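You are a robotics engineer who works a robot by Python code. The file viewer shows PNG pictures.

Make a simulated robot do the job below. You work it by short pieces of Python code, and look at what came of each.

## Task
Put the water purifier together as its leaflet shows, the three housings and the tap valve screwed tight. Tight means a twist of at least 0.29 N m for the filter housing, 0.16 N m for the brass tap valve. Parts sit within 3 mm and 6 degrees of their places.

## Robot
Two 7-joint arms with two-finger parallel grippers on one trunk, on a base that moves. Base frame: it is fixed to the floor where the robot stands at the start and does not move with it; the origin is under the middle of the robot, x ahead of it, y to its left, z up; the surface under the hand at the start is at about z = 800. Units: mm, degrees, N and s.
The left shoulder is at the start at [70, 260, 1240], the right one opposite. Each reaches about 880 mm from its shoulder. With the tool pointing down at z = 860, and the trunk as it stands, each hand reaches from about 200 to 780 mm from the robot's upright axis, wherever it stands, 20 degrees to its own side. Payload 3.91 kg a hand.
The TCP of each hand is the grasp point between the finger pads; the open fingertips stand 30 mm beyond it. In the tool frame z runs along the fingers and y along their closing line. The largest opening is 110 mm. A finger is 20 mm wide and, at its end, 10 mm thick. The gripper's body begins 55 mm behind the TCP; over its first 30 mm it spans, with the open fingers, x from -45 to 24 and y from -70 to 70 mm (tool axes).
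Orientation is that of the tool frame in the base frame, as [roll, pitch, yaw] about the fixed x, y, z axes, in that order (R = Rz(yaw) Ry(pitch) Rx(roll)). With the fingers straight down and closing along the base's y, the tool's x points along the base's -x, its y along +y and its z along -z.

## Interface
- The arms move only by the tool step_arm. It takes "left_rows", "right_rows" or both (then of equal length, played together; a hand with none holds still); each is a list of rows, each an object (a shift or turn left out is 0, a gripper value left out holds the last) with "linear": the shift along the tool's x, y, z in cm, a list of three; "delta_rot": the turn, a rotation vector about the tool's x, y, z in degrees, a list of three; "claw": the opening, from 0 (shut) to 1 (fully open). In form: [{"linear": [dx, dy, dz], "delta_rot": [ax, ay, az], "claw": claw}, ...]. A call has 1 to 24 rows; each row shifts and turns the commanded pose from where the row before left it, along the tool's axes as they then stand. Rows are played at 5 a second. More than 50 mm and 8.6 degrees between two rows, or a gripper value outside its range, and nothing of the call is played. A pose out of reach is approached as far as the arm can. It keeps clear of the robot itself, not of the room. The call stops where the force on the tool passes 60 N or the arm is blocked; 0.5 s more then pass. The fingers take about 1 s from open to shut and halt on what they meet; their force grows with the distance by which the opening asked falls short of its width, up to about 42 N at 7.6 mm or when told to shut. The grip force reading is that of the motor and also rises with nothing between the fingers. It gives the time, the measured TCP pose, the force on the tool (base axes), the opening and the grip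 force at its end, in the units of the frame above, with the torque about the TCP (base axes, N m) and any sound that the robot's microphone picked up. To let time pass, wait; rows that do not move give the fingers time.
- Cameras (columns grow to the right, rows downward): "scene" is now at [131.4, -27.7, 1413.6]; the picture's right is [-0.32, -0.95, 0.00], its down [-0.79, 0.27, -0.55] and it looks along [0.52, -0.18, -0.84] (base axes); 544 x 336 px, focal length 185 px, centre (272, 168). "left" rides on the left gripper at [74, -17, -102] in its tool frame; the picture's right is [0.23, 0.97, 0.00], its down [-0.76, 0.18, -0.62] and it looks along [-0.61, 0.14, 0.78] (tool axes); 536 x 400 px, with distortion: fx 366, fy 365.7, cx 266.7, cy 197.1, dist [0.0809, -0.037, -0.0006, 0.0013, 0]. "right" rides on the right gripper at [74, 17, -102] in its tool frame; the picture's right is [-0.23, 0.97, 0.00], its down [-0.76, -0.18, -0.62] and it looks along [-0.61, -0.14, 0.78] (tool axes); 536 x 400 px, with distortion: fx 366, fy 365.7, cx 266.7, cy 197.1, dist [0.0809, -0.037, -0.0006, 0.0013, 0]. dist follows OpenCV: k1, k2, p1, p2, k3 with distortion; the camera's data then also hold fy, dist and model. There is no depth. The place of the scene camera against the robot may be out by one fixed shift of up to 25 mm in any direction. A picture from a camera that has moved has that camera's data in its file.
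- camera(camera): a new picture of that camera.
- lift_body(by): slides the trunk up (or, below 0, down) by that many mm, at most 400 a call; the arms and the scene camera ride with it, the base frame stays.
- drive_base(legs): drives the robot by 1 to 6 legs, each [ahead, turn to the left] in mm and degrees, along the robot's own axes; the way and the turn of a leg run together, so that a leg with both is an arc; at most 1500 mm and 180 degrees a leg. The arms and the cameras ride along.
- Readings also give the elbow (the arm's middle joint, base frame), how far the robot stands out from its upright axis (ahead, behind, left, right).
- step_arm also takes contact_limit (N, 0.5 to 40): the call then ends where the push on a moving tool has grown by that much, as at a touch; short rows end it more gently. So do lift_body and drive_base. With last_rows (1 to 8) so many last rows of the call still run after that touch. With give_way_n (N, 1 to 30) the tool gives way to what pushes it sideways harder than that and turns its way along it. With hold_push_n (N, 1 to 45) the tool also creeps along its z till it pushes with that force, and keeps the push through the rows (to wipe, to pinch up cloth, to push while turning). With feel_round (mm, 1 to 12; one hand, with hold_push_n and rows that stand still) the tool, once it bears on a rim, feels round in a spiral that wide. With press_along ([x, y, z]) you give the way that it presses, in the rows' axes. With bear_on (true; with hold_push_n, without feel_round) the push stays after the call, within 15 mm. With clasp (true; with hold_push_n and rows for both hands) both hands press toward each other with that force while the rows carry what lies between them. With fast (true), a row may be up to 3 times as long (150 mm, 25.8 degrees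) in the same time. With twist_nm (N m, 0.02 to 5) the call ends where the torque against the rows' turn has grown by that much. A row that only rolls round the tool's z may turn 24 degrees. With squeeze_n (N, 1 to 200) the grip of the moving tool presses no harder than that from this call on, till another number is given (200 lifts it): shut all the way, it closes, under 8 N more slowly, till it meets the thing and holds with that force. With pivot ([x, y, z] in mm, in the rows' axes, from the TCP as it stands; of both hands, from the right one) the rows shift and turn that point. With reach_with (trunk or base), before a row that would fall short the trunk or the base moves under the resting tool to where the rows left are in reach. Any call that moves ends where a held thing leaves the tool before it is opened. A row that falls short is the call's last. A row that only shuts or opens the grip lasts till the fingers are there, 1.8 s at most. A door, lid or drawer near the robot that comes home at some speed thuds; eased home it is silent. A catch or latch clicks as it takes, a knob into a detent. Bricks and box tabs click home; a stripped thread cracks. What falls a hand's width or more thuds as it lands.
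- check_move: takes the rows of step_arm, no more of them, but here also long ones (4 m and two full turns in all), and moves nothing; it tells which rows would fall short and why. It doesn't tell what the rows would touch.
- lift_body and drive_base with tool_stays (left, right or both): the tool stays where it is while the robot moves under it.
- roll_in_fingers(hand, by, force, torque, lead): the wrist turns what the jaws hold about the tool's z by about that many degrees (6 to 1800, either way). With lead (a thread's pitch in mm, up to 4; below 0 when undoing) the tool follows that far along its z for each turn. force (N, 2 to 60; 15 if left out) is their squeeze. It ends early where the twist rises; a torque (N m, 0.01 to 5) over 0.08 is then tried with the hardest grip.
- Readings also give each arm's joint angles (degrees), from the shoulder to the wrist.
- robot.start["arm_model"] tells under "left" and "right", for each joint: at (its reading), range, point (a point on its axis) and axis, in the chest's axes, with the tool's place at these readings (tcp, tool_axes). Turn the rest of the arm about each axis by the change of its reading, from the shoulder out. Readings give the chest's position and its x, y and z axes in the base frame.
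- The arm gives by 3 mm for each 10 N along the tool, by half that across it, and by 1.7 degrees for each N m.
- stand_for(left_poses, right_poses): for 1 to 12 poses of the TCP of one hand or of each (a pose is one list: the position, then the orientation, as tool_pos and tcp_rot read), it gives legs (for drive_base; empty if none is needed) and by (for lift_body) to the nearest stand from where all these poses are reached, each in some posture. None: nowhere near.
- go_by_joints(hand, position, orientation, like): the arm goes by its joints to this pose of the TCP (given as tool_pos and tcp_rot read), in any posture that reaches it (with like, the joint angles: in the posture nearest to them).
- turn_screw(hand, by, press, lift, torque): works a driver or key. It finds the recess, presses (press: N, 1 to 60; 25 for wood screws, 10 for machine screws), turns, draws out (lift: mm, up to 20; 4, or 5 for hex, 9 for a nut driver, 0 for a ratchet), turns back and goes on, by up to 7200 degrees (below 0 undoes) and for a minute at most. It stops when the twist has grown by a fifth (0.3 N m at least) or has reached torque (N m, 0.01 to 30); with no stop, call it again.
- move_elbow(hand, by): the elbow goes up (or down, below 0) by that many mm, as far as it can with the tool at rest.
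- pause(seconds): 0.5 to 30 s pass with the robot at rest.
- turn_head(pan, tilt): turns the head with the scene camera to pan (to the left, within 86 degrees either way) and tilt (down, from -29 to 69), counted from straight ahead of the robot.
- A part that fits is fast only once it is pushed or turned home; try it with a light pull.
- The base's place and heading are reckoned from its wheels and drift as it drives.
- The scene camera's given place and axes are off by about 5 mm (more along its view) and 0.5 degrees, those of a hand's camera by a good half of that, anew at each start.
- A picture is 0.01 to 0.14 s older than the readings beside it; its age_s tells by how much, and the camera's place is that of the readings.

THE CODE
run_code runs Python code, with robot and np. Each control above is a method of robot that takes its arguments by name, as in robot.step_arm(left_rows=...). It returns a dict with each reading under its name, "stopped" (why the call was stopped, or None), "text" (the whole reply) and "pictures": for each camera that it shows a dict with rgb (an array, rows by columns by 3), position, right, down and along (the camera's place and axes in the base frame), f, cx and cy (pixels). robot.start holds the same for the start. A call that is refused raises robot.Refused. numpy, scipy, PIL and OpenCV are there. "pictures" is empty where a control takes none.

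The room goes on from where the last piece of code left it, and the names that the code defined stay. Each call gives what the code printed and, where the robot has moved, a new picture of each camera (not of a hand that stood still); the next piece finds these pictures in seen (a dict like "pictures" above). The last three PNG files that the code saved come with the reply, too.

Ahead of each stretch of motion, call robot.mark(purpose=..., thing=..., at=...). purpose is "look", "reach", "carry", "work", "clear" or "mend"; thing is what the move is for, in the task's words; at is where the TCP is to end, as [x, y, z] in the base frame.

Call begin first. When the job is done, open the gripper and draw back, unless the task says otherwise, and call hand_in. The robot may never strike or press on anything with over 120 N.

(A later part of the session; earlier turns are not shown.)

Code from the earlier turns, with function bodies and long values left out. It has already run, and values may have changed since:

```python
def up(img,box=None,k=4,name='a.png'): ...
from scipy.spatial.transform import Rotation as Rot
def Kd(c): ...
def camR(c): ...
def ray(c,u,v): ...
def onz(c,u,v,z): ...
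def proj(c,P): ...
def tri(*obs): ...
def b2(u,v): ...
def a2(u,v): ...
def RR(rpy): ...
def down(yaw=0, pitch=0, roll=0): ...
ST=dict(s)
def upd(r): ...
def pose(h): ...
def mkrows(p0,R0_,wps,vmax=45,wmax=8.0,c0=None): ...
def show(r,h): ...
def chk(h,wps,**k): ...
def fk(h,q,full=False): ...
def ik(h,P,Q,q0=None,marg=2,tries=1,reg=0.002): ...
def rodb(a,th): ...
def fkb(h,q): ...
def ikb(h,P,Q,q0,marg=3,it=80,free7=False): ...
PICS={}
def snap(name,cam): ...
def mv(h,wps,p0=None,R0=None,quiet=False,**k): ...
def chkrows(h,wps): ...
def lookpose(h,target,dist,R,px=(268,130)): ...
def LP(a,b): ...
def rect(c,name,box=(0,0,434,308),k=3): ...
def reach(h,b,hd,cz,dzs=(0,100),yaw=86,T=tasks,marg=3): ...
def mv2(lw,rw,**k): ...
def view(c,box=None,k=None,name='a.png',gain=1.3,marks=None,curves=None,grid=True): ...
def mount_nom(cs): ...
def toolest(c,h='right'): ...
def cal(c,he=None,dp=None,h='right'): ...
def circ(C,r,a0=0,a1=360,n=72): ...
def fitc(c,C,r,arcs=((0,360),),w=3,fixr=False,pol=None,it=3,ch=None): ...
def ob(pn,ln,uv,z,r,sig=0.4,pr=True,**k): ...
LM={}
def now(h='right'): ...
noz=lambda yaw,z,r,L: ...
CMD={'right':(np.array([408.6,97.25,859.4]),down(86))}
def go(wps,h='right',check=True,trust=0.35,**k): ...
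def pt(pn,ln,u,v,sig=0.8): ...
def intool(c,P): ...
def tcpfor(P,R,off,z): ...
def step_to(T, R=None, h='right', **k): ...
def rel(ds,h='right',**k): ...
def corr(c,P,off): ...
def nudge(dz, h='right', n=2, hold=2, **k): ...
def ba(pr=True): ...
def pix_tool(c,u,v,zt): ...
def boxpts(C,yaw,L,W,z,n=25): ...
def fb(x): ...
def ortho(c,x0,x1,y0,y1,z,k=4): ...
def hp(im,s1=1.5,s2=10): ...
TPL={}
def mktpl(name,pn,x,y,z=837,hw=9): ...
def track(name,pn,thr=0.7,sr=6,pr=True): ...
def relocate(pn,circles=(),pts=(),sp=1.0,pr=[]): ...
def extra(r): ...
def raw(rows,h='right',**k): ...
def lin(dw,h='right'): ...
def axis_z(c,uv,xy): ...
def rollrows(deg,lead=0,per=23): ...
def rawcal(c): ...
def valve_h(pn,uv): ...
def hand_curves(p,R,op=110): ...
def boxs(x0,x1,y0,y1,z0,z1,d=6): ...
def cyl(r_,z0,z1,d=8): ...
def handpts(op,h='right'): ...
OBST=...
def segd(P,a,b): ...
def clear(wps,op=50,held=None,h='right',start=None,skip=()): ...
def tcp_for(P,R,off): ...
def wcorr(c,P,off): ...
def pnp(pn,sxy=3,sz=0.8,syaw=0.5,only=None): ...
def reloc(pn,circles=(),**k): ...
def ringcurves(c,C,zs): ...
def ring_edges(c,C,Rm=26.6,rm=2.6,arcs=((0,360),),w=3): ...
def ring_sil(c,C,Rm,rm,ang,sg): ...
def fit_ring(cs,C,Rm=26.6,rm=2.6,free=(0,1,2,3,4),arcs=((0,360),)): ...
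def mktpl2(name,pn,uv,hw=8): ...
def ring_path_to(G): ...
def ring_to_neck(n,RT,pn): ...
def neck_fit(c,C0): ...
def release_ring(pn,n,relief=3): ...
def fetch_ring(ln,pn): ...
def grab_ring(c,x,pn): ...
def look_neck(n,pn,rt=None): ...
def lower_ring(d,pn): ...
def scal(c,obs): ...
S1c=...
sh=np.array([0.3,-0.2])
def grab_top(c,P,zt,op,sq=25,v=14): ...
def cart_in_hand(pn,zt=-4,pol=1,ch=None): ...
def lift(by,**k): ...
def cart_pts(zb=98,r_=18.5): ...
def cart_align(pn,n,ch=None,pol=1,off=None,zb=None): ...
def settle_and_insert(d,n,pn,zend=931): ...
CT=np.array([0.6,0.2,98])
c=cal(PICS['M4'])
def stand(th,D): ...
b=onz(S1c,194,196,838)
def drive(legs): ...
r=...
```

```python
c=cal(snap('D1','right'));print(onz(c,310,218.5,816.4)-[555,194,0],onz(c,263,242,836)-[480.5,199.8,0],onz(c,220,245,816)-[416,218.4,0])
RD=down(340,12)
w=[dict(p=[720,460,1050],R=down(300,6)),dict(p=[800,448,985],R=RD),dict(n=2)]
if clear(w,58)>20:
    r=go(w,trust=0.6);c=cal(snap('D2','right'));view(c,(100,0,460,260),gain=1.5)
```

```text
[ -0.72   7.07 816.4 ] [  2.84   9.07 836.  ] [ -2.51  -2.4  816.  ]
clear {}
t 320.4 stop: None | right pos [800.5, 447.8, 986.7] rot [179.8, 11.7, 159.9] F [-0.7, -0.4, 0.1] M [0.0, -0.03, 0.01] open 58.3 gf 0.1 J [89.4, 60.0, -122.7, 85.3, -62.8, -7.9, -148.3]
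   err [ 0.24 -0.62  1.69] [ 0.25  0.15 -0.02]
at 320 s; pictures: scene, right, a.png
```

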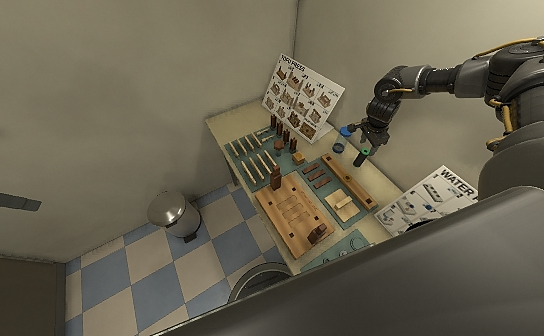

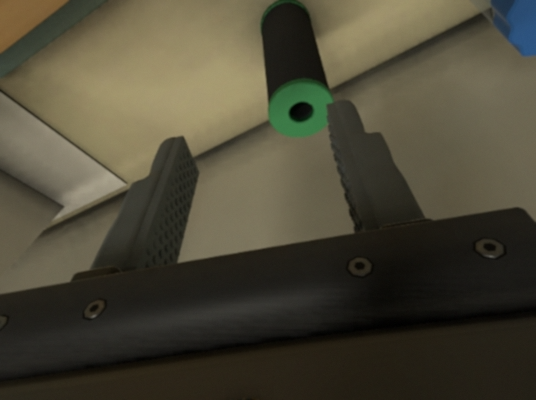

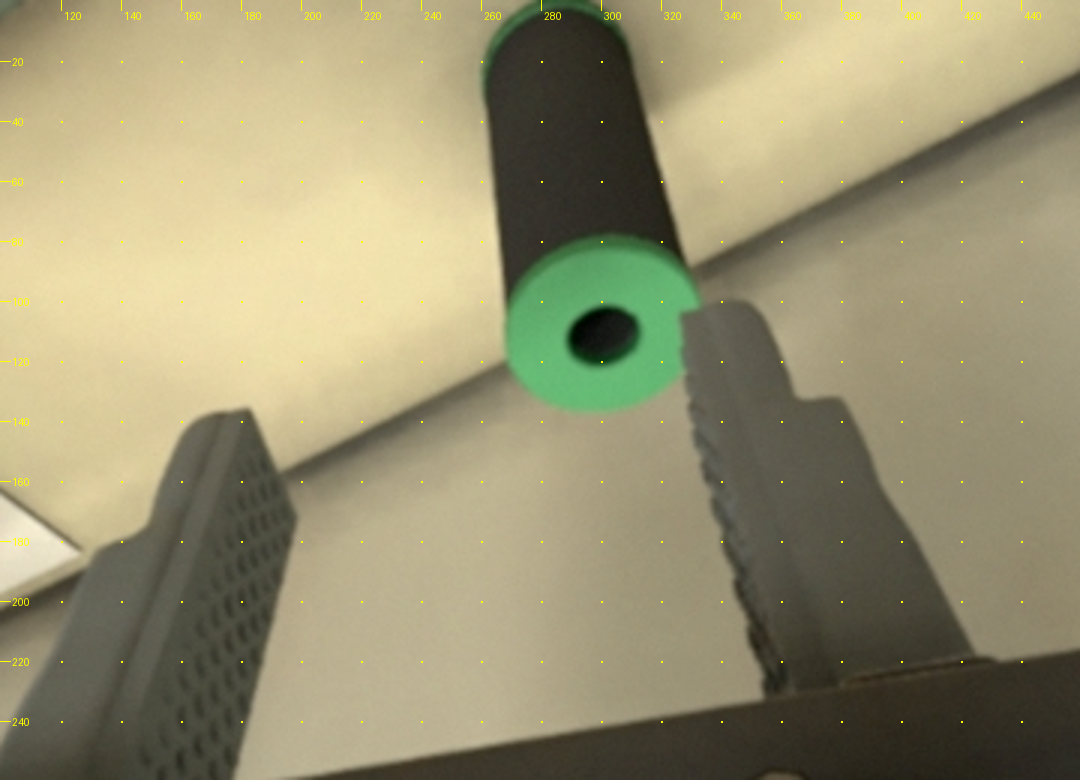

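```python
gi=fitc(c,onz(c,300.5,111.5,903),7.1,w=3,pol=1);g=fitc(c,gi['C'],18.5,w=3,pol=-1,ch=[-1,1,0],arcs=((200,400),));print(gi['C'],gi['r'],g['C'],g['r'])
print([onz(c,*uv,802) for uv in[(194,156.5),(267,120),(332,87.5),(458,23)]],onz(c,500,45,930))
BK=gi['C'].copy();G=np.r_[BK[:2],884]-RD.apply([0,0,15]);print(G)
w=[dict(p=G+[-8,2,62],c=56),dict(p=G+[0,0,48],n=2),dict(n=2)]
if clear(w+[dict(p=G)],56,skip=('black',))>15:
    r=go(w,trust=0.5);c=cal(snap('D3','right'));gi=fitc(c,BK,7.1,w=6,pol=1);print(gi['C'],gi['r'],G-c['T'][0]);view(c,(160,10,370,200),curves=[gi['pts']])
```

```text
[842.44 452.74 903.  ] 6.800352725730169 [842.17 452.85 903.  ] 18.642924334030578
[array([901.06, 311.62, 802.  ]), array([905.37, 395.79, 802.  ]), array([909.06, 459.44, 802.  ]), array([914.21, 558.83, 802.  ])] [842.09 542.81 930.  ]
[839.51 453.81 898.67]
clear {'h3': (30, [840.0, 454.0, 899.0]), 'wall': (33, [840.0, 454.0, 899.0])}
t 321.9 stop: None | right pos [840.6, 454.8, 947.3] rot [179.9, 11.7, 159.8] F [-0.3, 0.1, 0.7] M [-0.02, 0.01, 0.02] open 55.8 gf 0.1 J [83.1, 56.5, -123.7, 70.8, -55.8, -2.5, -156.3]
   err [1.78 0.46 0.88] [ 0.04  0.09 -0.11]
[842.78 454.45 903.  ] 6.849494534252746 [ -1.78  -0.46 -48.88]
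at 322 s; pictures: scene, right, a.png
```

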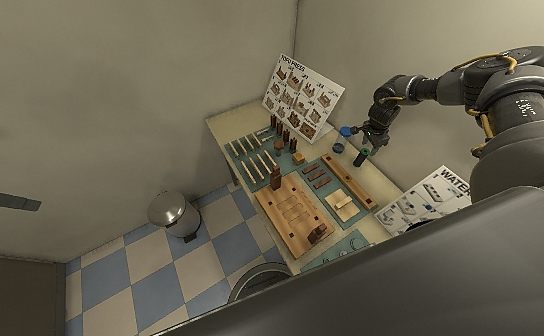

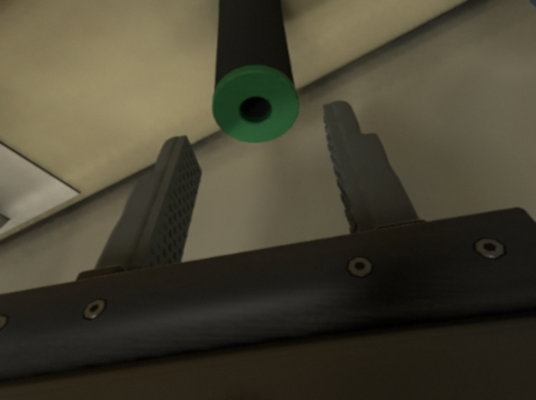

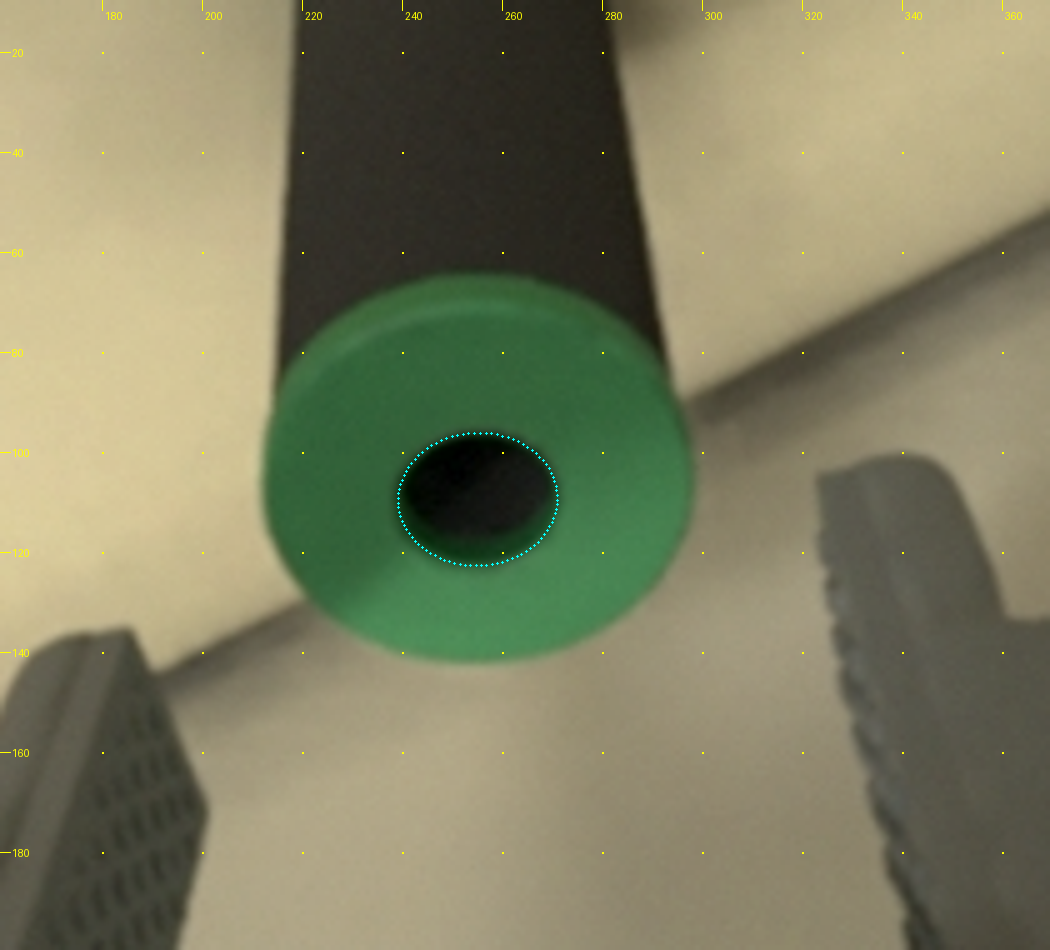

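```python
RD=down(340,3);BK=gi['C'].copy();G=np.r_[BK[:2],884]-RD.apply([0,0,15]);d=G-c['T'][0]
p,R=CMD['right'];w=[dict(p=p+[d[0],d[1],-10],R=RD,n=2,c=52),dict(p=p+d,v=14),dict(n=1),dict(c=0,n=1)]
if clear(w,52,skip=('black',))>15:
    r=go(w,trust=0)
    if r:
        c=cal(snap('D4','right'));p,R=c['T']
        gi=fitc(c,BK,7.0,w=6,pol=1);gb=fitc(c,[BK[0],BK[1],802],18.6,w=5,pol=1,arcs=((95,225),),fixr=True,ch=[1,0,0])
        print(p,gi['C'],gi['r'],gb['C'],gb['rms'],intool(c,gi['C']),intool(c,gb['C']))
        view(c,(170,0,360,240),curves=[gi['pts'],gb['pts']],gain=1.5)
```

```text
clear {'h3': (33, [841.0, 454.0, 899.0]), 'wall': (22, [841.0, 454.0, 937.0])}
t 324.4 stop: None | right pos [839.1, 455.5, 898.8] rot [-179.7, 2.9, 160.0] F [0.5, -0.6, 0.2] M [0.0, -0.02, 0.0] open 36.0 gf 25.0 J [74.7, 53.8, -122.1, 59.0, -47.5, 10.1, -161.7]
   err [-1.17  0.72  0.7 ] [-0.26  0.03 -0.04]
[839.98 455.22 899.24] [842.23 454.74 903.  ] 6.816285499337691 [842.02 454.34 802.  ] 0.10815439415063767 [-2.47  0.31 -3.64] [ 2.98  0.31 97.22]
at 324 s; pictures: scene, right, a.png
```

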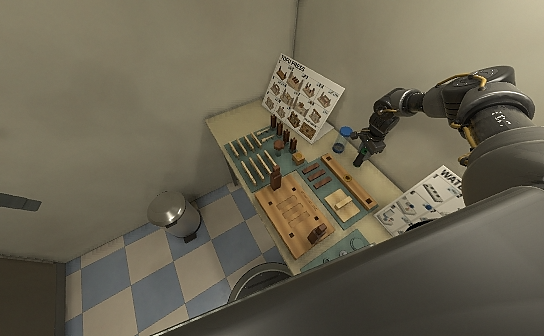

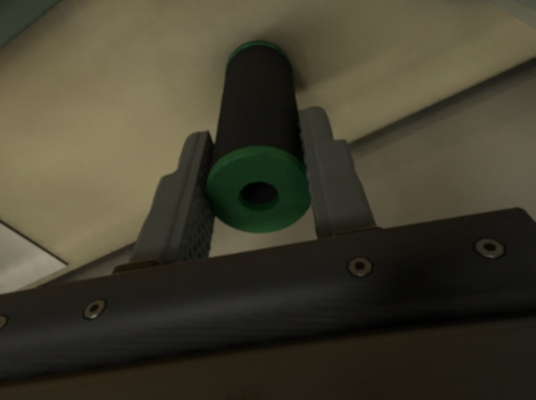

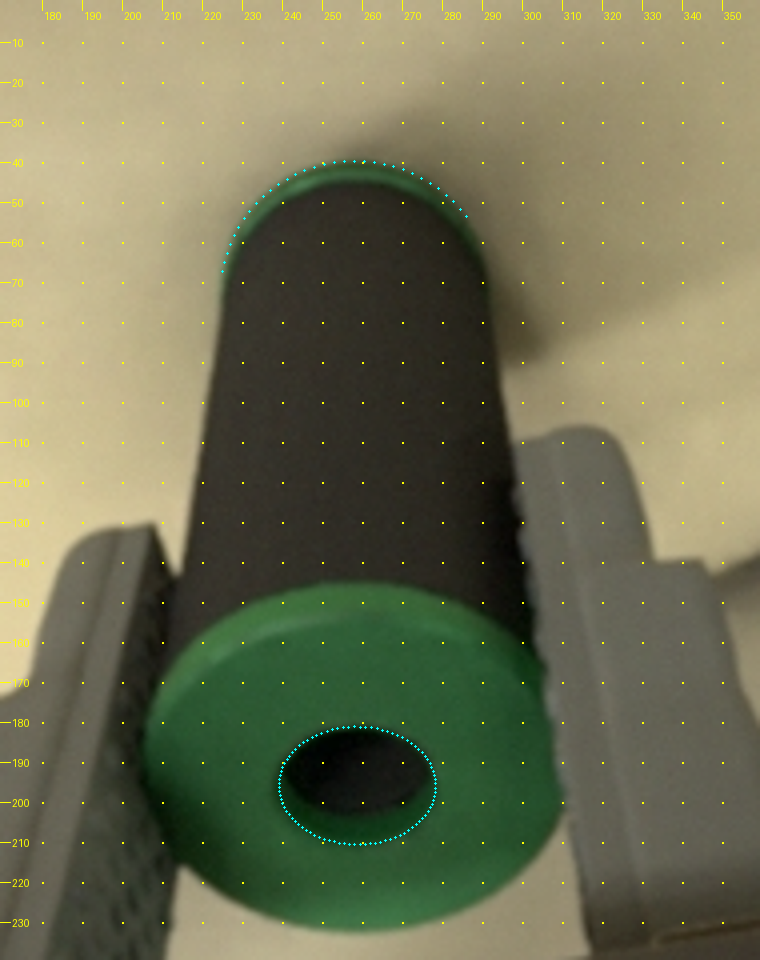

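```python
print(OBST)
from PIL import Image
a=robot.camera(camera='scene')['pictures']['scene'];b=robot.camera(camera='right')['pictures']['right']
Image.fromarray(a['rgb']).resize((1088,672),Image.LANCZOS).save('s.png');Image.fromarray(b['rgb']).resize((1072,800),Image.LANCZOS).save('r.png')
print({k:v for k,v in ST.items() if k not in('pictures','text')})
```

```text
{'spout': [((543, -64, 805), (543, -64, 972), 7), ((543, -64, 972), (532, -63, 992), 7), ((532, -63, 992), (507, -61.5, 1003), 7), ((507, -61.5, 1003), (481, -59.6, 997), 7), ((481, -59.6, 997), (467.5, -58.5, 974), 7), ((467.5, -58.5, 974), (467.5, -58.5, 948), 7)], 'h1': [((665, -330, 800), (665, -330, 908), 32)], 'h2': [((700, -483, 800), (700, -483, 908), 32)], 'post': [((422, 316, 830), (422, 316, 975), 28)], 'leaf': [(array([ 861.5,  235.3, 1067. ]), array([708.14, 244.7 , 800.06]), 3), (array([ 860.28,  215.34, 1067.  ]), array([706.92, 224.73, 800.06]), 3), (array([ 859.07,  195.37, 1067.  ]), array([705.7 , 204.77, 800.06]), 3), (array([ 857.85,  175.41, 1067.  ]), array([704.48, 184.81, 800.06]), 3), (array([ 856.63,  155.45, 1067.  ]), array([703.27, 164.85, 800.06]), 3), (array([ 855.41,  135.49, 1067.  ]), array([702.05, 144.88, 800.06]), 3), (array([ 854.2 ,  115.52, 1067.  ]), array([700.83, 124.92, 800.06]), 3), (array([ 852.98,   95.56, 1067.  ]), array([699.61, 104.96, 800.06]), 3), (array([ 851.76,   75.6 , 1067.  ]), array([698.4 ,  84.99, 800.06]), 3), (array([ 850.54,   55.63, 1067.  ]), array([697.18,  65.03, 800.06]), 3), (array([ 849.33,   35.67, 1067.  ]), array([695.96,  45.07, 800.06]), 3), (array([ 848.11,   15.71, 1067.  ]), array([694.74,  25.11, 800.06]), 3), (array([ 846.89,   -4.25, 1067.  ]), array([693.53,   5.14, 800.06]), 3), (array([ 845.67,  -24.22, 1067.  ]), array([692.31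, -14.82, 800.06]), 3), (array([ 844.46,  -44.18, 1067.  ]), array([691.09, -34.78, 800.06]), 3), (array([ 843.24,  -64.14, 1067.  ]), array([689.88, -54.75, 800.06]), 3), (array([ 842.02,  -84.11, 1067.  ]), array([688.66, -74.71, 800.06]), 3), (array([ 840.8 , -104.07, 1067.  ]), array([687.44, -94.67, 800.06]), 3), (array([ 839.59, -124.03, 1067.  ]), array([ 686.22, -114.63,  800.06]), 3), (array([ 838.37, -144.  , 1067.  ]), array([ 685.01, -134.6 ,  800.06]), 3), (array([ 837.15, -163.96, 1067.  ]), array([ 683.79, -154.56,  800.06]), 3), (array([ 835.93, -183.92, 1067.  ]), array([ 682.57, -174.52,  800.06]), 3)], 'blue': [((533, -402, 840), (533, -402, 928), 19)], 'white': [((549, -231, 840), (549, -231, 928), 19)], 'black': [((846, 447, 800), (846, 447, 890), 19)], 'h3': [((840, 573, 800), (840, 573, 908), 32)], 'wall': [((923.255, 250, 800), (923.255, 250, 1400), 30), ((924.53, 265, 800), (924.53, 265, 1400), 30), ((925.805, 280, 800), (925.805, 280, 1400), 30), ((927.08, 295, 800), (927.08, 295, 1400), 30), ((928.355, 310, 800), (928.355, 310, 1400), 30), ((929.63, 325, 800), (929.63, 325, 1400), 30), ((930.905, 340, 800), (930.905, 340, 1400), 30), ((932.18, 355, 800), (932.18, 355, 1400), 30), ((933.455, 370, 800), (933.455, 370, 1400), 30), ((934.73, 385, 800), (934.73, 385, 1400), 30), ((936.005, 400, 800), (936.005, 400, 1400), 30), ((937.28, 415, 800), (937.28, 415, 1400), 30), ((938.555, 430, 800), (938.555, 430, 1400), 30), ((939.83, 445, 800), (939.83, 445, 1400), 30), ((941.105, 460, 800), (941.105, 460, 1400), 30), ((942.38, 475, 800), (942.38, 475, 1400), 30), ((943.655, 490, 800), (943.655, 490, 1400), 30), ((944.93, 505, 800), (944.93, 505, 1400), 30), ((946.205, 520, 800), (946.205, 520, 1400), 30), ((947.48, 535, 800), (947.48, 535, 1400), 30),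 ((948.755, 550, 800), (948.755, 550, 1400), 30), ((950.03, 565, 800), (950.03, 565, 1400), 30), ((951.305, 580, 800), (951.305, 580, 1400), 30), ((952.58, 595, 800), (952.58, 595, 1400), 30), ((953.855, 610, 800), (953.855, 610, 1400), 30), ((955.13, 625, 800), (955.13, 625, 1400), 30), ((956.405, 640, 800), (956.405, 640, 1400), 30), ((957.68, 655, 800), (957.68, 655, 1400), 30), ((958.955, 670, 800), (958.955, 670, 1400), 30), ((960.23, 685, 800), (960.23, 685, 1400), 30), ((961.505, 700, 800), (961.505, 700, 1400), 30), ((962.78, 715, 800), (962.78, 715, 1400), 30)], 'tleaf': [((746, 670, 802), (880, 680, 1080), 8), ((746, 690, 802), (880, 700, 1080), 8), ((746, 710, 802), (880, 720, 1080), 8)]}
{'stopped': None, 'time_s': 324.4, 'left_tool_pos': [-166.3, 679.4, 1224.9], 'left_tcp_rot': [179.9, 9.9, -125.3], 'left_wrist_force': [0.5, -0.5, -0.4], 'left_moment': [-0.02, 0.0, 0.01], 'left_opening': 110.3, 'left_gripper_force': 0.0, 'left_joint angles': [129.0, 66.3, -121.6, 121.7, -77.7, 9.6, 123.0], 'left_elbow': [-388.0, 505.6, 1494.0], 'right_tool_pos': [839.1, 455.5, 898.8], 'right_tcp_rot': [-179.7, 2.9, 160.0], 'right_wrist_force': [0.5, -0.6, 0.2], 'right_moment': [0.0, -0.02, 0.0], 'right_opening': 36.0, 'right_gripper_force': 25.0, 'right_joint angles': [74.7, 53.8, -122.1, 59.0, -47.5, 10.1, -161.7], 'right_elbow': [744.3, 297.9, 1315.3], 'trunk travel left (down, up)': [-903.0, 37.0], 'robot x, y, heading': [135.9, 143.6, 75.3], 'stands out': [539.0, 284.0, 674.0, 646.0], 'chest position': [134.8, 144.3, 1393.3], 'chest axes': [[0.2548, 0.967, -0.0001], [-0.967, 0.2548, 0.0], [0.0, 0.0001, 1.0]], 'head pan, tilt': [-18.8, 56.9], 'arm_model': {'left': {'at': [110.84, 30.26, -104.11, 99.9, -83.65, 17.14, 158.36], 'range': [[-66.0, 170.0], [-23.0, 147.0], [-147.0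, 147.0], [2.0, 144.0], [-84.0, 84.0], [-115.0, 115.0], [-172.0, 172.0]], 'point': [[69.8, 187.8, 0.1], [69.8, 260.2, 0.1], [161.4, 317.4, 35.0], [392.0, 424.9, 114.8], [511.6, 224.2, 99.3], [532.8, 232.6, 25.2], [532.7, 232.6, -29.8]], 'axis': [[0.0, -1.0, 0.0], [-0.356, 0.0, 0.9345], [-0.8072, -0.5039, -0.3075], [0.2305, 0.2105, -0.95], [-0.8886, -0.3524, -0.2937], [-0.3687, 0.9296, 0.0001], [0.0011, 0.0004, 1.0]], 'slides': [False, False, False, False, False, False, False], 'tcp': [532.6, 232.6, -164.8], 'tool_axes': [[-1.0, 0.0001, 0.0011], [0.0001, 1.0, -0.0004], [-0.0011, -0.0004, -1.0]]}, 'right': {'at': [112.11, 40.83, -107.46, 102.97, -83.65, 15.54, 150.5], 'range': [[-66.0, 170.0], [-23.0, 147.0], [-147.0, 147.0], [2.0, 144.0], [-84.0, 84.0], [-115.0, 115.0], [-172.0, 172.0]], 'point': [[69.8, -187.7, 0.1], [69.8, -260.1, 0.1], [149.3, -334.3, 32.4], [356.4, -485.1, 106.6], [502.1, -302.6, 90.3], [520.2, -312.8, 15.6], [520.2, -312.8, -39.4]], 'axis': [[0.0, -1.0, 0.0], [0.3765, 0.0, -0.9264], [0.7009, -0.6539, 0.2849], [-0.1775, 0.227, 0.9576], [0.8381, -0.4752, 0.268], [0.4931, 0.87, 0.0007], [0.0004, 0.0005, -1.0]], 'slides': [False, False, False, False, False, False, False], 'tcp': [520.3, -312.7, -174.4], 'tool_axes': [[-1.0, 0.0007, -0.0004], [0.0007, 1.0, 0.0005], [0.0004, 0.0005, -1.0]]}}, "left joints allow a turn about the tool's z of": [290.0, -50.0], "right joints allow a turn about the tool's z of": [360.0, -20.0], 'heard': 'snap', 'left_mean force': [-0.01, -0.15, -0.13], 'right_mean force': [-0.04, 0.09, 0.21], 'stopped in row 6 (right hand)': "the force on the tool changed by as much as was asked; the commanded pose now lies on the row's line, as far along as the tool got", 'stopped in row 13 (right hand)': "the force on the tool changed by as much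 as was asked; the commanded pose now lies on the row's line, as far along as the tool got", 'stopped in row 12 (right hand)': "the force on the tool changed by as much as was asked; the commanded pose now lies on the row's line, as far along as the tool got", 'stopped in row 7 (right hand)': "the force on the tool changed by as much as was asked; the commanded pose now lies on the row's line, as far along as the tool got", 'stopped in row 9 (right hand)': "the force on the tool changed by as much as was asked; the commanded pose now lies on the row's line, as far along as the tool got", 'stopped in row 5 (right hand)': "the force on the tool changed by as much as was asked; the commanded pose now lies on the row's line, as far along as the tool got", 'the right tool went since the first touch': [0.7, -0.2, -0.2], 'fingers rolled': 312.0, 'strokes': 5, 'stopped in row 11 (right hand)': "the force on the tool changed by as much as was asked; the commanded pose now lies on the row's line, as far along as the tool got"}
at 324 s; pictures: s.png, r.png
```

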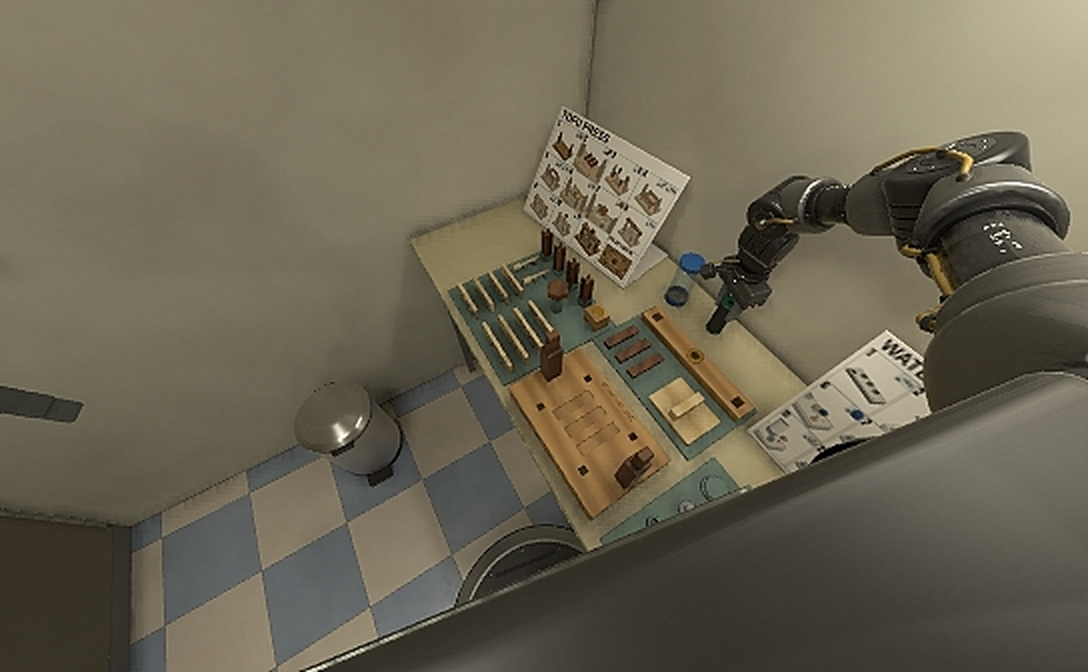

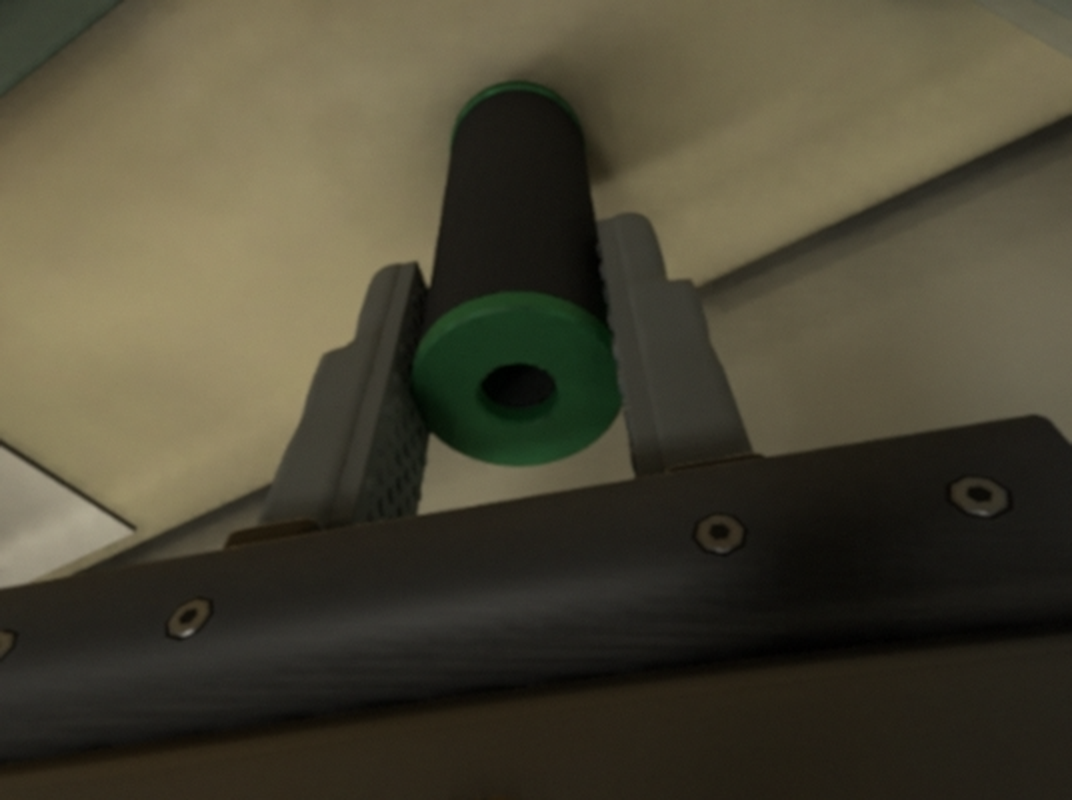

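```python
p,R=CMD['right']
wps=[dict(p=p+[0,0,25],v=14),dict(p=[815,458,975],R=down(330,3)),dict(p=[730,465,1075],R=down(290,3)),dict(p=[626,470,1130],R=down(229.7,3))]
OBST.pop('black',None)
clear(wps,36,held=cart_pts())
if chkrows('right',wps):
    robot.mark(purpose='carry',thing='black cartridge',at=[626,470,1130])
    r=go(wps)
```

```text
clear {'h3': (42, [841.0, 454.0, 911.0]), 'wall': (22, [841.0, 454.0, 911.0])}
17 every row is in reach
t 329.1 stop: None | right pos [626.1, 471.9, 1130.6] rot [179.7, 3.2, 49.6] F [-0.1, -0.3, -0.9] M [-0.03, 0.01, -0.01] open 36.0 gf 24.5 J [111.4, 55.6, -121.8, 115.5, -73.1, 8.0, -7.2]
   err [ 0.01  1.04 -0.04] [-0.35 -0.09 -0.01]
at 329 s; pictures: scene, right
```

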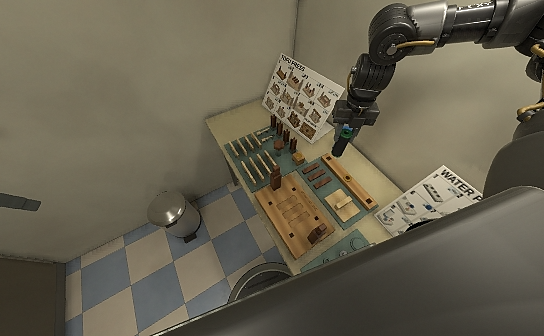

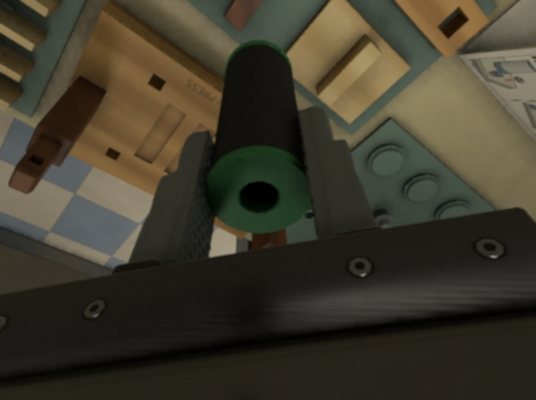

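```python
snap('far_s2','scene');snap('far_r2','right')
robot.mark(purpose='carry',thing='black cartridge',at=[552,-214,1130])
r=drive([[-212.8,-54]])
c=cal(snap('k0','right'));print(c['T'][0],c['T'][1].as_euler('xyz',degrees=True))
view(c,marks=[proj(c,LM[k])[0] for k in ['n1','n2','n3','hole_s','c_fl','c_fr','elbow_in','hole_v']])
```

```text
t 332.7 stop: None | right pos [549.1, -219.3, 1130.6] rot [179.8, 3.3, -5.4] F [0.6, 0.1, -0.6] M [0.01, 0.0, -0.01] open 36.0 gf 25.3 J [111.3, 55.6, -121.7, 115.6, -73.1, 8.0, -7.1]
[0.5, -5.0, 20.3] [0.7, -4.3, 1394.9]
    []
[ 549.12 -219.24 1130.77] [179.75   3.29  -5.28]
at 333 s; pictures: scene, right, left, a.png
```

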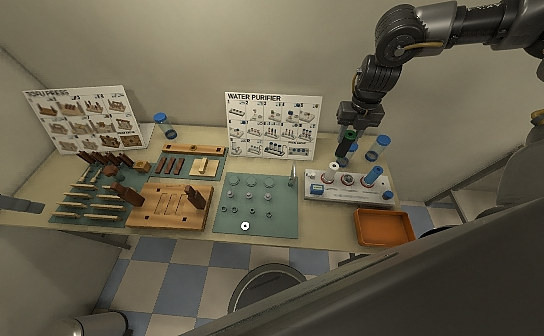

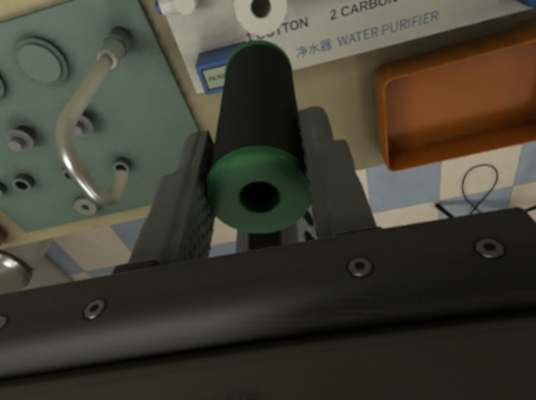

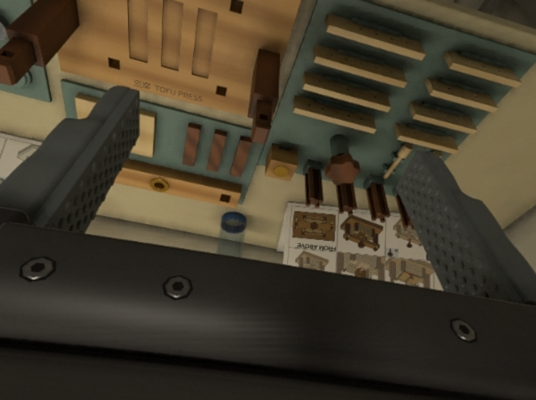

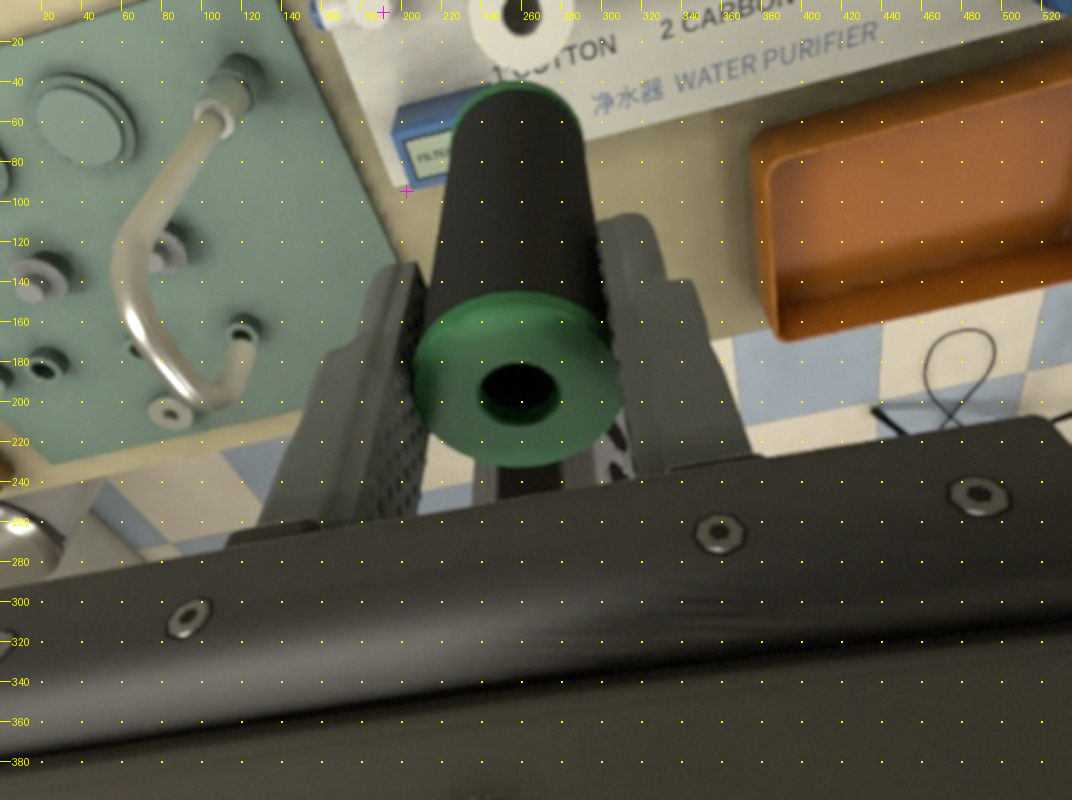

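```python
c=PICS['k0'];c['dp']=np.zeros(6)
print(list(TPL))
for t in TPL: track(t,'k0',thr=0.6,sr=12)
cc=cal(c)
for ln,z,r_,kw in [('washer',812.75,15.8,dict(w=8,fixr=True)),('cap2',836.2,7,dict(w=7)),]:
    f=fitc(cc,LM[ln],r_,**kw);print(ln,f['C']-LM[ln],f['r'],f['rms'])
print(onz(cc,196,93.5,837)-LM['c_fl'])
```

```text
['u_TT', 'u_N', 'u_2C', 'u_RB', 'u_ON', 'u_ch', 'u_WA', 'u_PU', 'u_NE']
k0 u_TT shift [5.27 4.7  0.  ] ncc 0.83
k0 u_N shift [5.4  4.81 0.  ] ncc 0.98
k0 u_2C shift [5.47 4.92 0.  ] ncc 0.61
k0 u_ch shift [5.4  4.49 0.  ] ncc 0.96
k0 u_WA shift [5.72 4.46 0.  ] ncc 0.97
k0 u_PU shift [6.07 4.42 0.  ] ncc 0.97
washer [1.18 4.21 0.  ] 15.8 0.22758355836361122
cap2 [ 1.56 -3.37  0.  ] -0.003575904609271273 0.0768337443515758
[4.55 6.22 0.07]
at 333 s; pictures: none, as the robot has not moved
```

```python
def remap(c0,sh,ang):
    Rz=Rot.from_euler('z',ang,degrees=True);c0=np.r_[c0,0.];sh=np.r_[sh,0.]
    T=lambda P:c0+sh+Rz.apply(np.array(P,float)-c0)
    for k in LM: LM[k]=T(LM[k])
    for k in OBST: OBST[k]=[(T(a),T(b),r_) for a,b,r_ in OBST[k]]
LM_old={k:v.copy() for k,v in LM.items()}
remap([480,-290],[5.6,4.6],0.55)
PLDP=np.array([0.,0.,0.])
print(LM['n2'])
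Rn=down(175.5,3)
P=tcp_for([*LM['n2'][:2],872],Rn,CT)
wps=[dict(p=[P[0],P[1]+8,1065],R=Rn),dict(p=[P[0],P[1],1020],v=30),dict(p=P,v=22),dict(n=2)]
clear(wps,36,held=cart_pts())
robot.mark(purpose='carry',thing='black cartridge',at=list(P))
r=go(wps)
c,d=cart_align('k1','n2')
```

```text
[ 547.96 -310.19  854.5 ]
clear {'blue': (41, [552.0, -310.0, 970.0]), 'white': (39, [552.0, -310.0, 970.0])}
t 335.4 stop: None | right pos [553.6, -309.1, 972.1] rot [179.9, 2.9, -4.6] F [-0.1, -0.6, -0.9] M [0.03, 0.04, -0.01] open 36.0 gf 24.5 J [86.3, 63.5, -120.4, 99.9, -58.5, -4.7, -30.1]
   err [0.78 0.6  1.65] [-0.13 -0.05 -0.04]
tool [ 553.27 -309.75  971.54] neck [ 548.06 -310.25  854.5 ] 0.13182684302746586 bottom [ 548.83 -309.82  873.64] d [ -0.77  -0.43 -19.14]
at 335 s; pictures: scene, right, a.png
```

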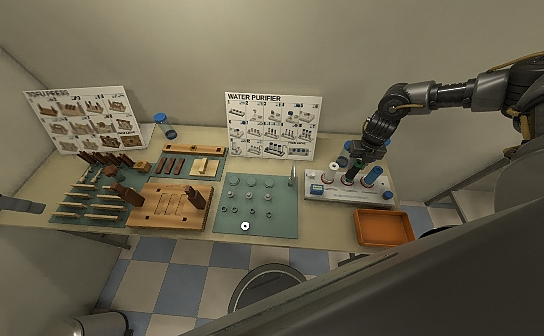

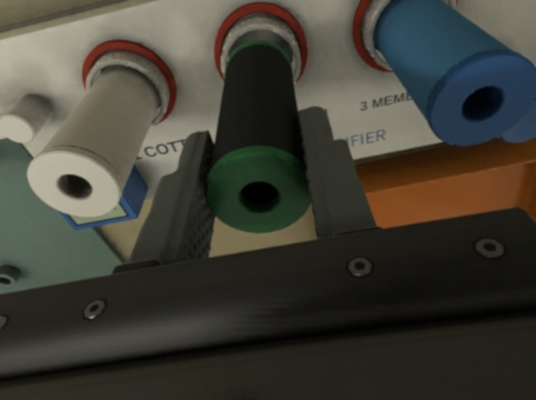

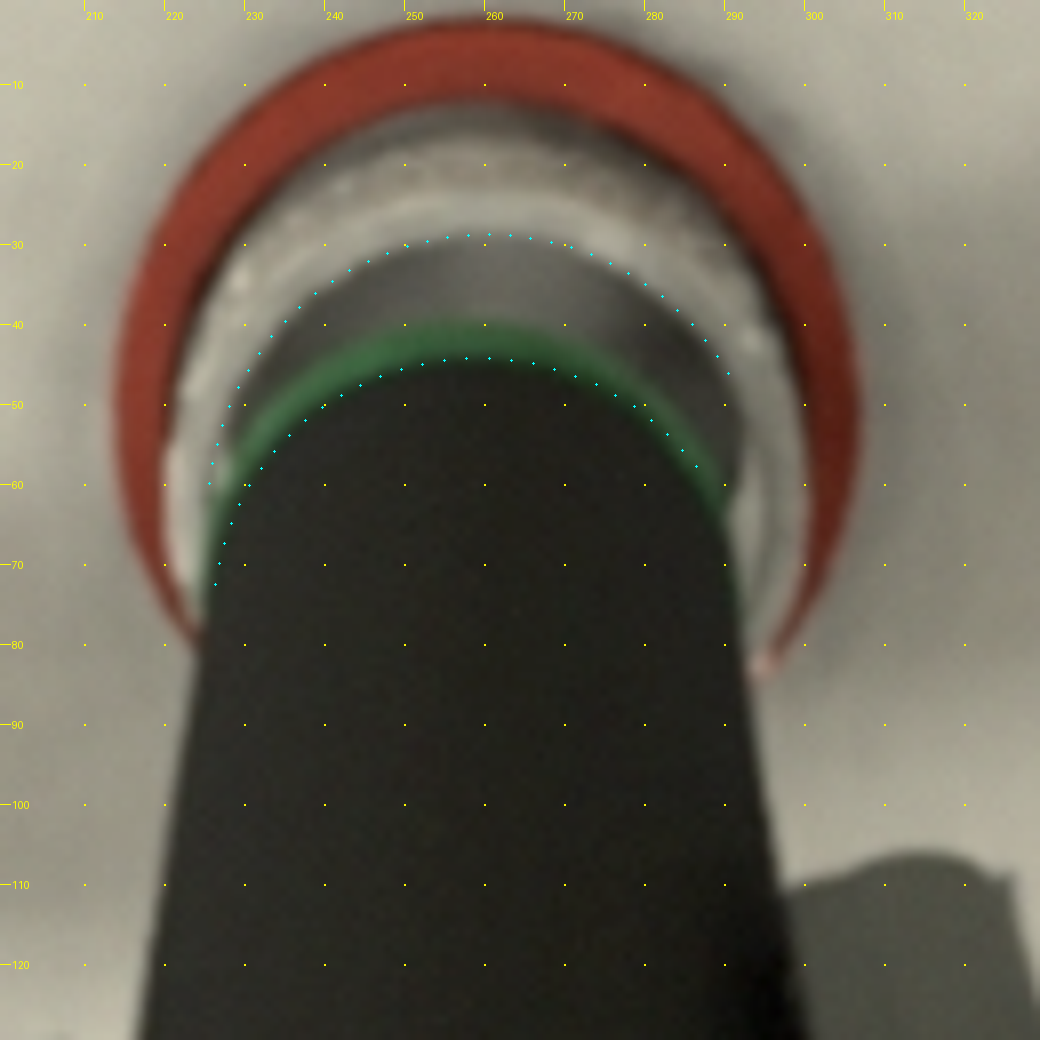

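```python
print(list(PICS)[-12:])
c=cal(PICS['k1']);p,R=c['T'];yaw=175.5
for zb in (97.2,):
  for r_ in (17.5,18.5):
    gb=fitc(c,p+R.apply([0.5,0.3,zb]),r_,w=3,pol=-1,arcs=((yaw-55,yaw+55),),fixr=True,ch=[-1,1,0])
    print(zb,r_,intool(c,gb['C']),gb['rms'],gb['C'])
gi=fitc(c,p+R.apply([-2.5,0.3,-3.6]),7.2,w=4,pol=1);print(intool(c,gi['C']),gi['r'])
go_=fitc(c,p+R.apply([-2.5,0.3,-3.6]),18.5,w=4,pol=-1,ch=[-1,1,0]);print(intool(c,go_['C']),go_['r'])
view(c,(190,20,330,250),curves=[gb['pts'],gi['pts'],go_['pts']],gain=1.8)
k=[n for n in PICS if n not in('k0','k1','far_s2','far_r2')][-1];print(k)
c2=cal(PICS[k]);p2,R2=c2['T']
view(c2,(190,20,330,250),curves=[proj(c2,circ(p2+R2.apply(CT),18.5,280,400,30))],gain=1.8,name='b.png')
```

```text
['C8', 'C9', 'C10b', 'C11', 'D1', 'D2', 'D3', 'D4', 'far_s2', 'far_r2', 'k0', 'k1']
97.2 17.5 [ 0.55  0.09 97.2 ] 0.5589190524877615 [ 548.83 -309.71  874.45]
97.2 18.5 [ 1.73  0.33 97.14] 0.5788548844466265 [ 549.99 -310.04  874.45]
[-2.98  0.25 -3.58] 7.251996200678305
[-2.14  0.43 -3.62] 18.429051982187055
D4
at 335 s; pictures: a.png, b.png
```

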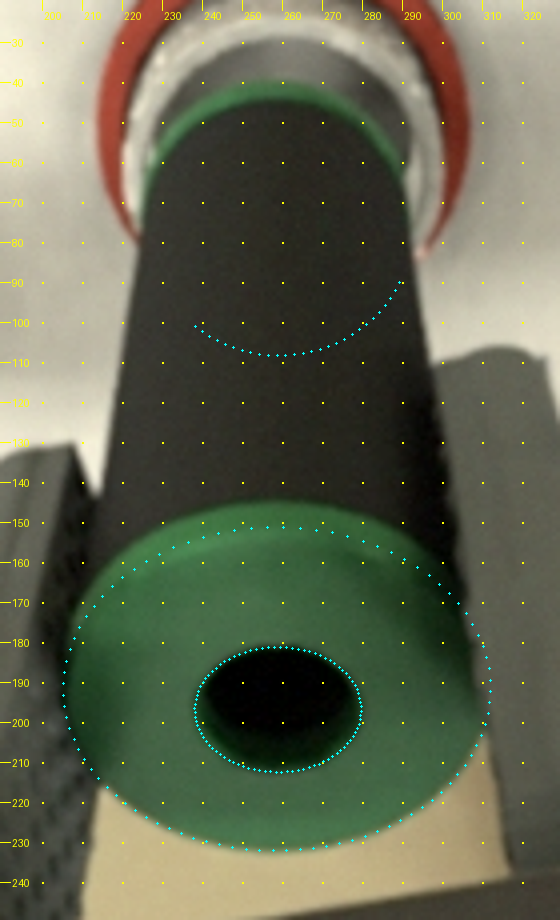

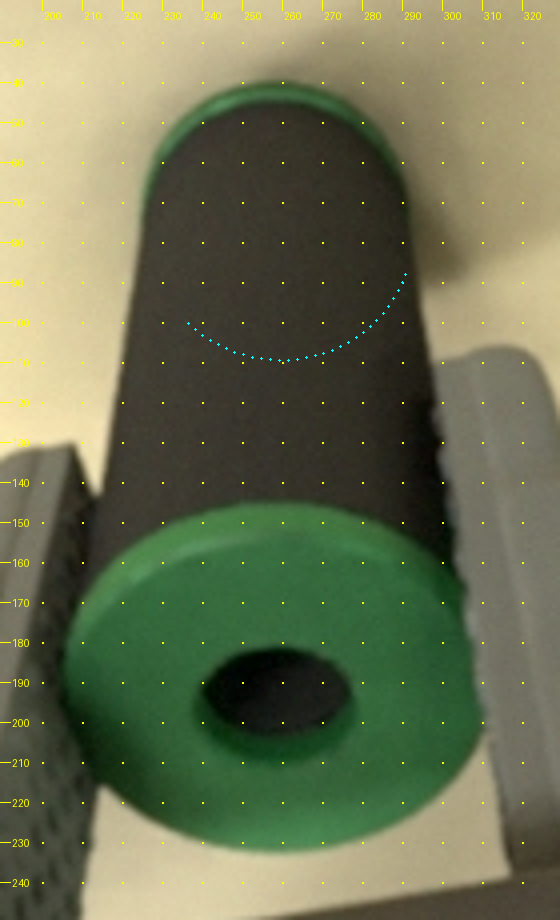

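```python
yaw=-4.5
for zb in (97.2,):
  for r_ in (18.5,):
    gb=fitc(c,p+R.apply([5,0.3,zb]),r_,w=3,pol=-1,arcs=((yaw-55,yaw+55),),fixr=True,ch=[-1,1,0])
    print(zb,r_,intool(c,gb['C']),gb['rms'],gb['C'])
    gb2=fitc(c,p+R.apply([5,0.3,zb]),r_,w=3,pol=-1,arcs=((yaw-75,yaw+75),),ch=[-1,1,0])
    print(zb,gb2['r'],intool(c,gb2['C']),gb2['rms'],gb2['C'])
view(c,(200,0,330,130),curves=[gb['pts']],gain=1.8)
# silhouette sides
print(c['T'][1].as_euler('xyz',degrees=True))
for n in ['C8','C9','C10b','C11']:
    cc=cal(PICS[n]);print(n,cc['T'][0],cc['T'][1].as_euler('xyz',degrees=True))
```

```text
97.2 18.5 [ 3.17  0.07 97.29] 0.14051676344782935 [ 551.44 -309.9   874.22]
97.2 19.094753583296857 [ 2.52  0.1  97.33] 0.1720789190005021 [ 550.78 -309.87  874.22]
[179.87   2.94  -4.54]
C8 [ 319.63 -188.42  900.01] [-179.96    0.     -4.76]
C9 [ 548.66 -230.13  968.89] [-179.95   -0.03   -4.75]
C10b [ 547.24 -231.36  939.97] [179.87  -0.49  -4.68]
C11 [ 547.11 -232.43  995.88] [179.96  -0.1   -4.73]
at 335 s; pictures: a.png
```

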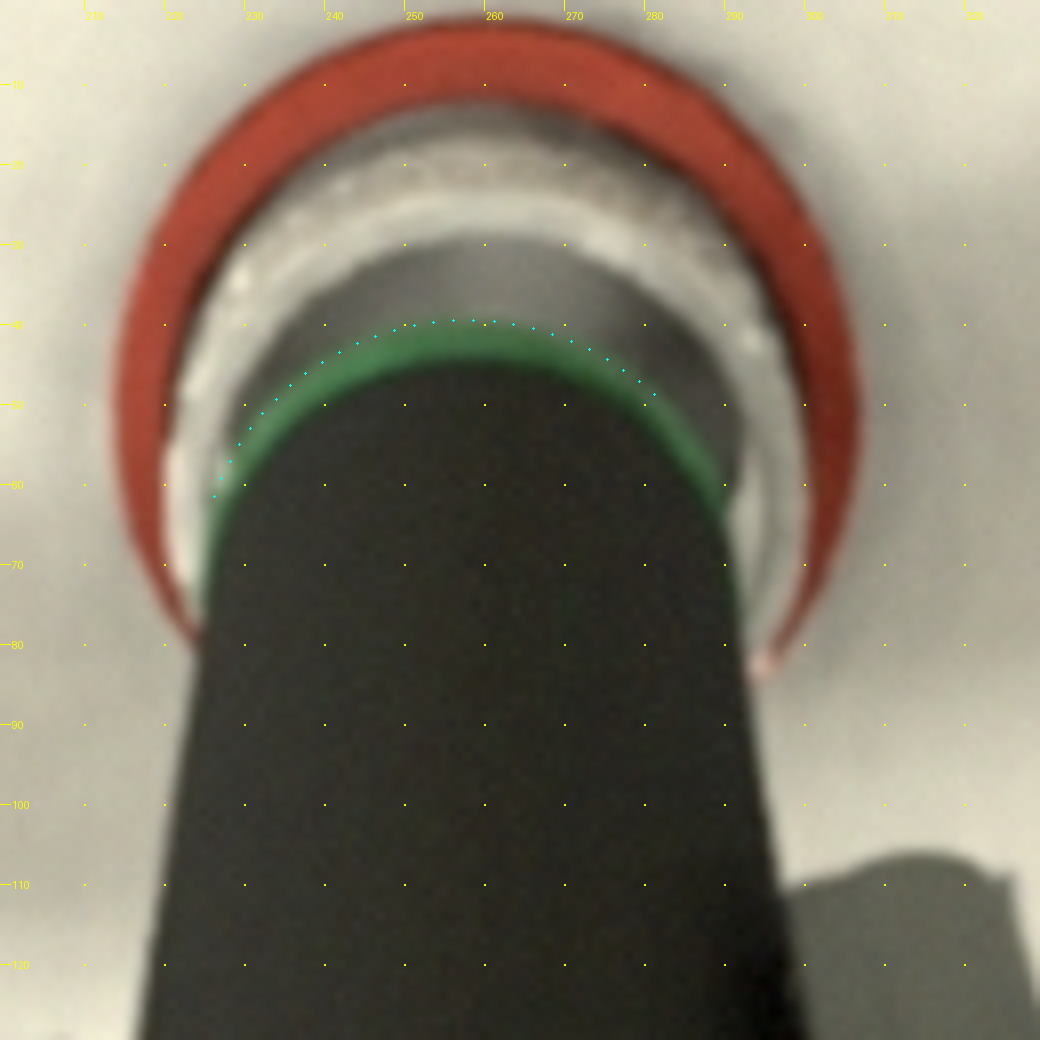

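```python
print(CT);CT=np.array([3.0,0.15,97.25])
c,d=cart_align('k1','n2')
d=settle_and_insert(d,'n2','k2',zend=933)
```

```text
[ 0.6  0.2 98. ]
tool [ 553.27 -309.75  971.54] neck [ 548.07 -310.21  854.5 ] 0.13735658249604246 bottom [ 551.26 -309.96  874.27] d [ -3.19  -0.26 -19.77]
t 336.1 stop: None | right pos [550.5, -309.7, 968.9] rot [179.9, 3.1, -4.6] F [0.5, -0.1, -0.9] M [-0.06, -0.04, -0.02] open 36.0 gf 24.4 J [85.8, 63.5, -120.4, 100.2, -58.2, -5.1, -30.0]
   err [ 0.53  0.46 -0.01] [-0.14  0.08 -0.01]
tool [ 550.42 -309.91  968.46] neck [ 547.77 -310.26  854.5 ] 0.1267177051206085 bottom [ 548.22 -310.21  871.19] d [ -0.45  -0.05 -16.69]
t 339.3 stop: stopped in row 13 (right hand): the force on the tool changed by as much as was asked; the commanded pose now lies on the row's line, as far along as the tool got | right pos [550.5, -311.8, 939.5] rot [-180.0, 3.0, -4.6] F [0.4, 0.0, -0.9] M [0.02, -0.03, 0.0] open 36.0 gf 24.0 J [81.5, 61.9, -120.4, 96.6, -54.2, -5.5, -31.9]
    ["stopped in row 13 (right hand): the force on the tool changed by as much as was asked; the commanded pose now lies on the row's line, as far along as the tool got"]
tool [ 550.68 -311.93  939.35] neck [ 547.74 -311.12  854.5 ] 0.1054709806778174 bottom [ 548.57 -312.01  842.07] d [-0.84  0.89 12.43]
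at 339 s; pictures: scene, right, a.png
```

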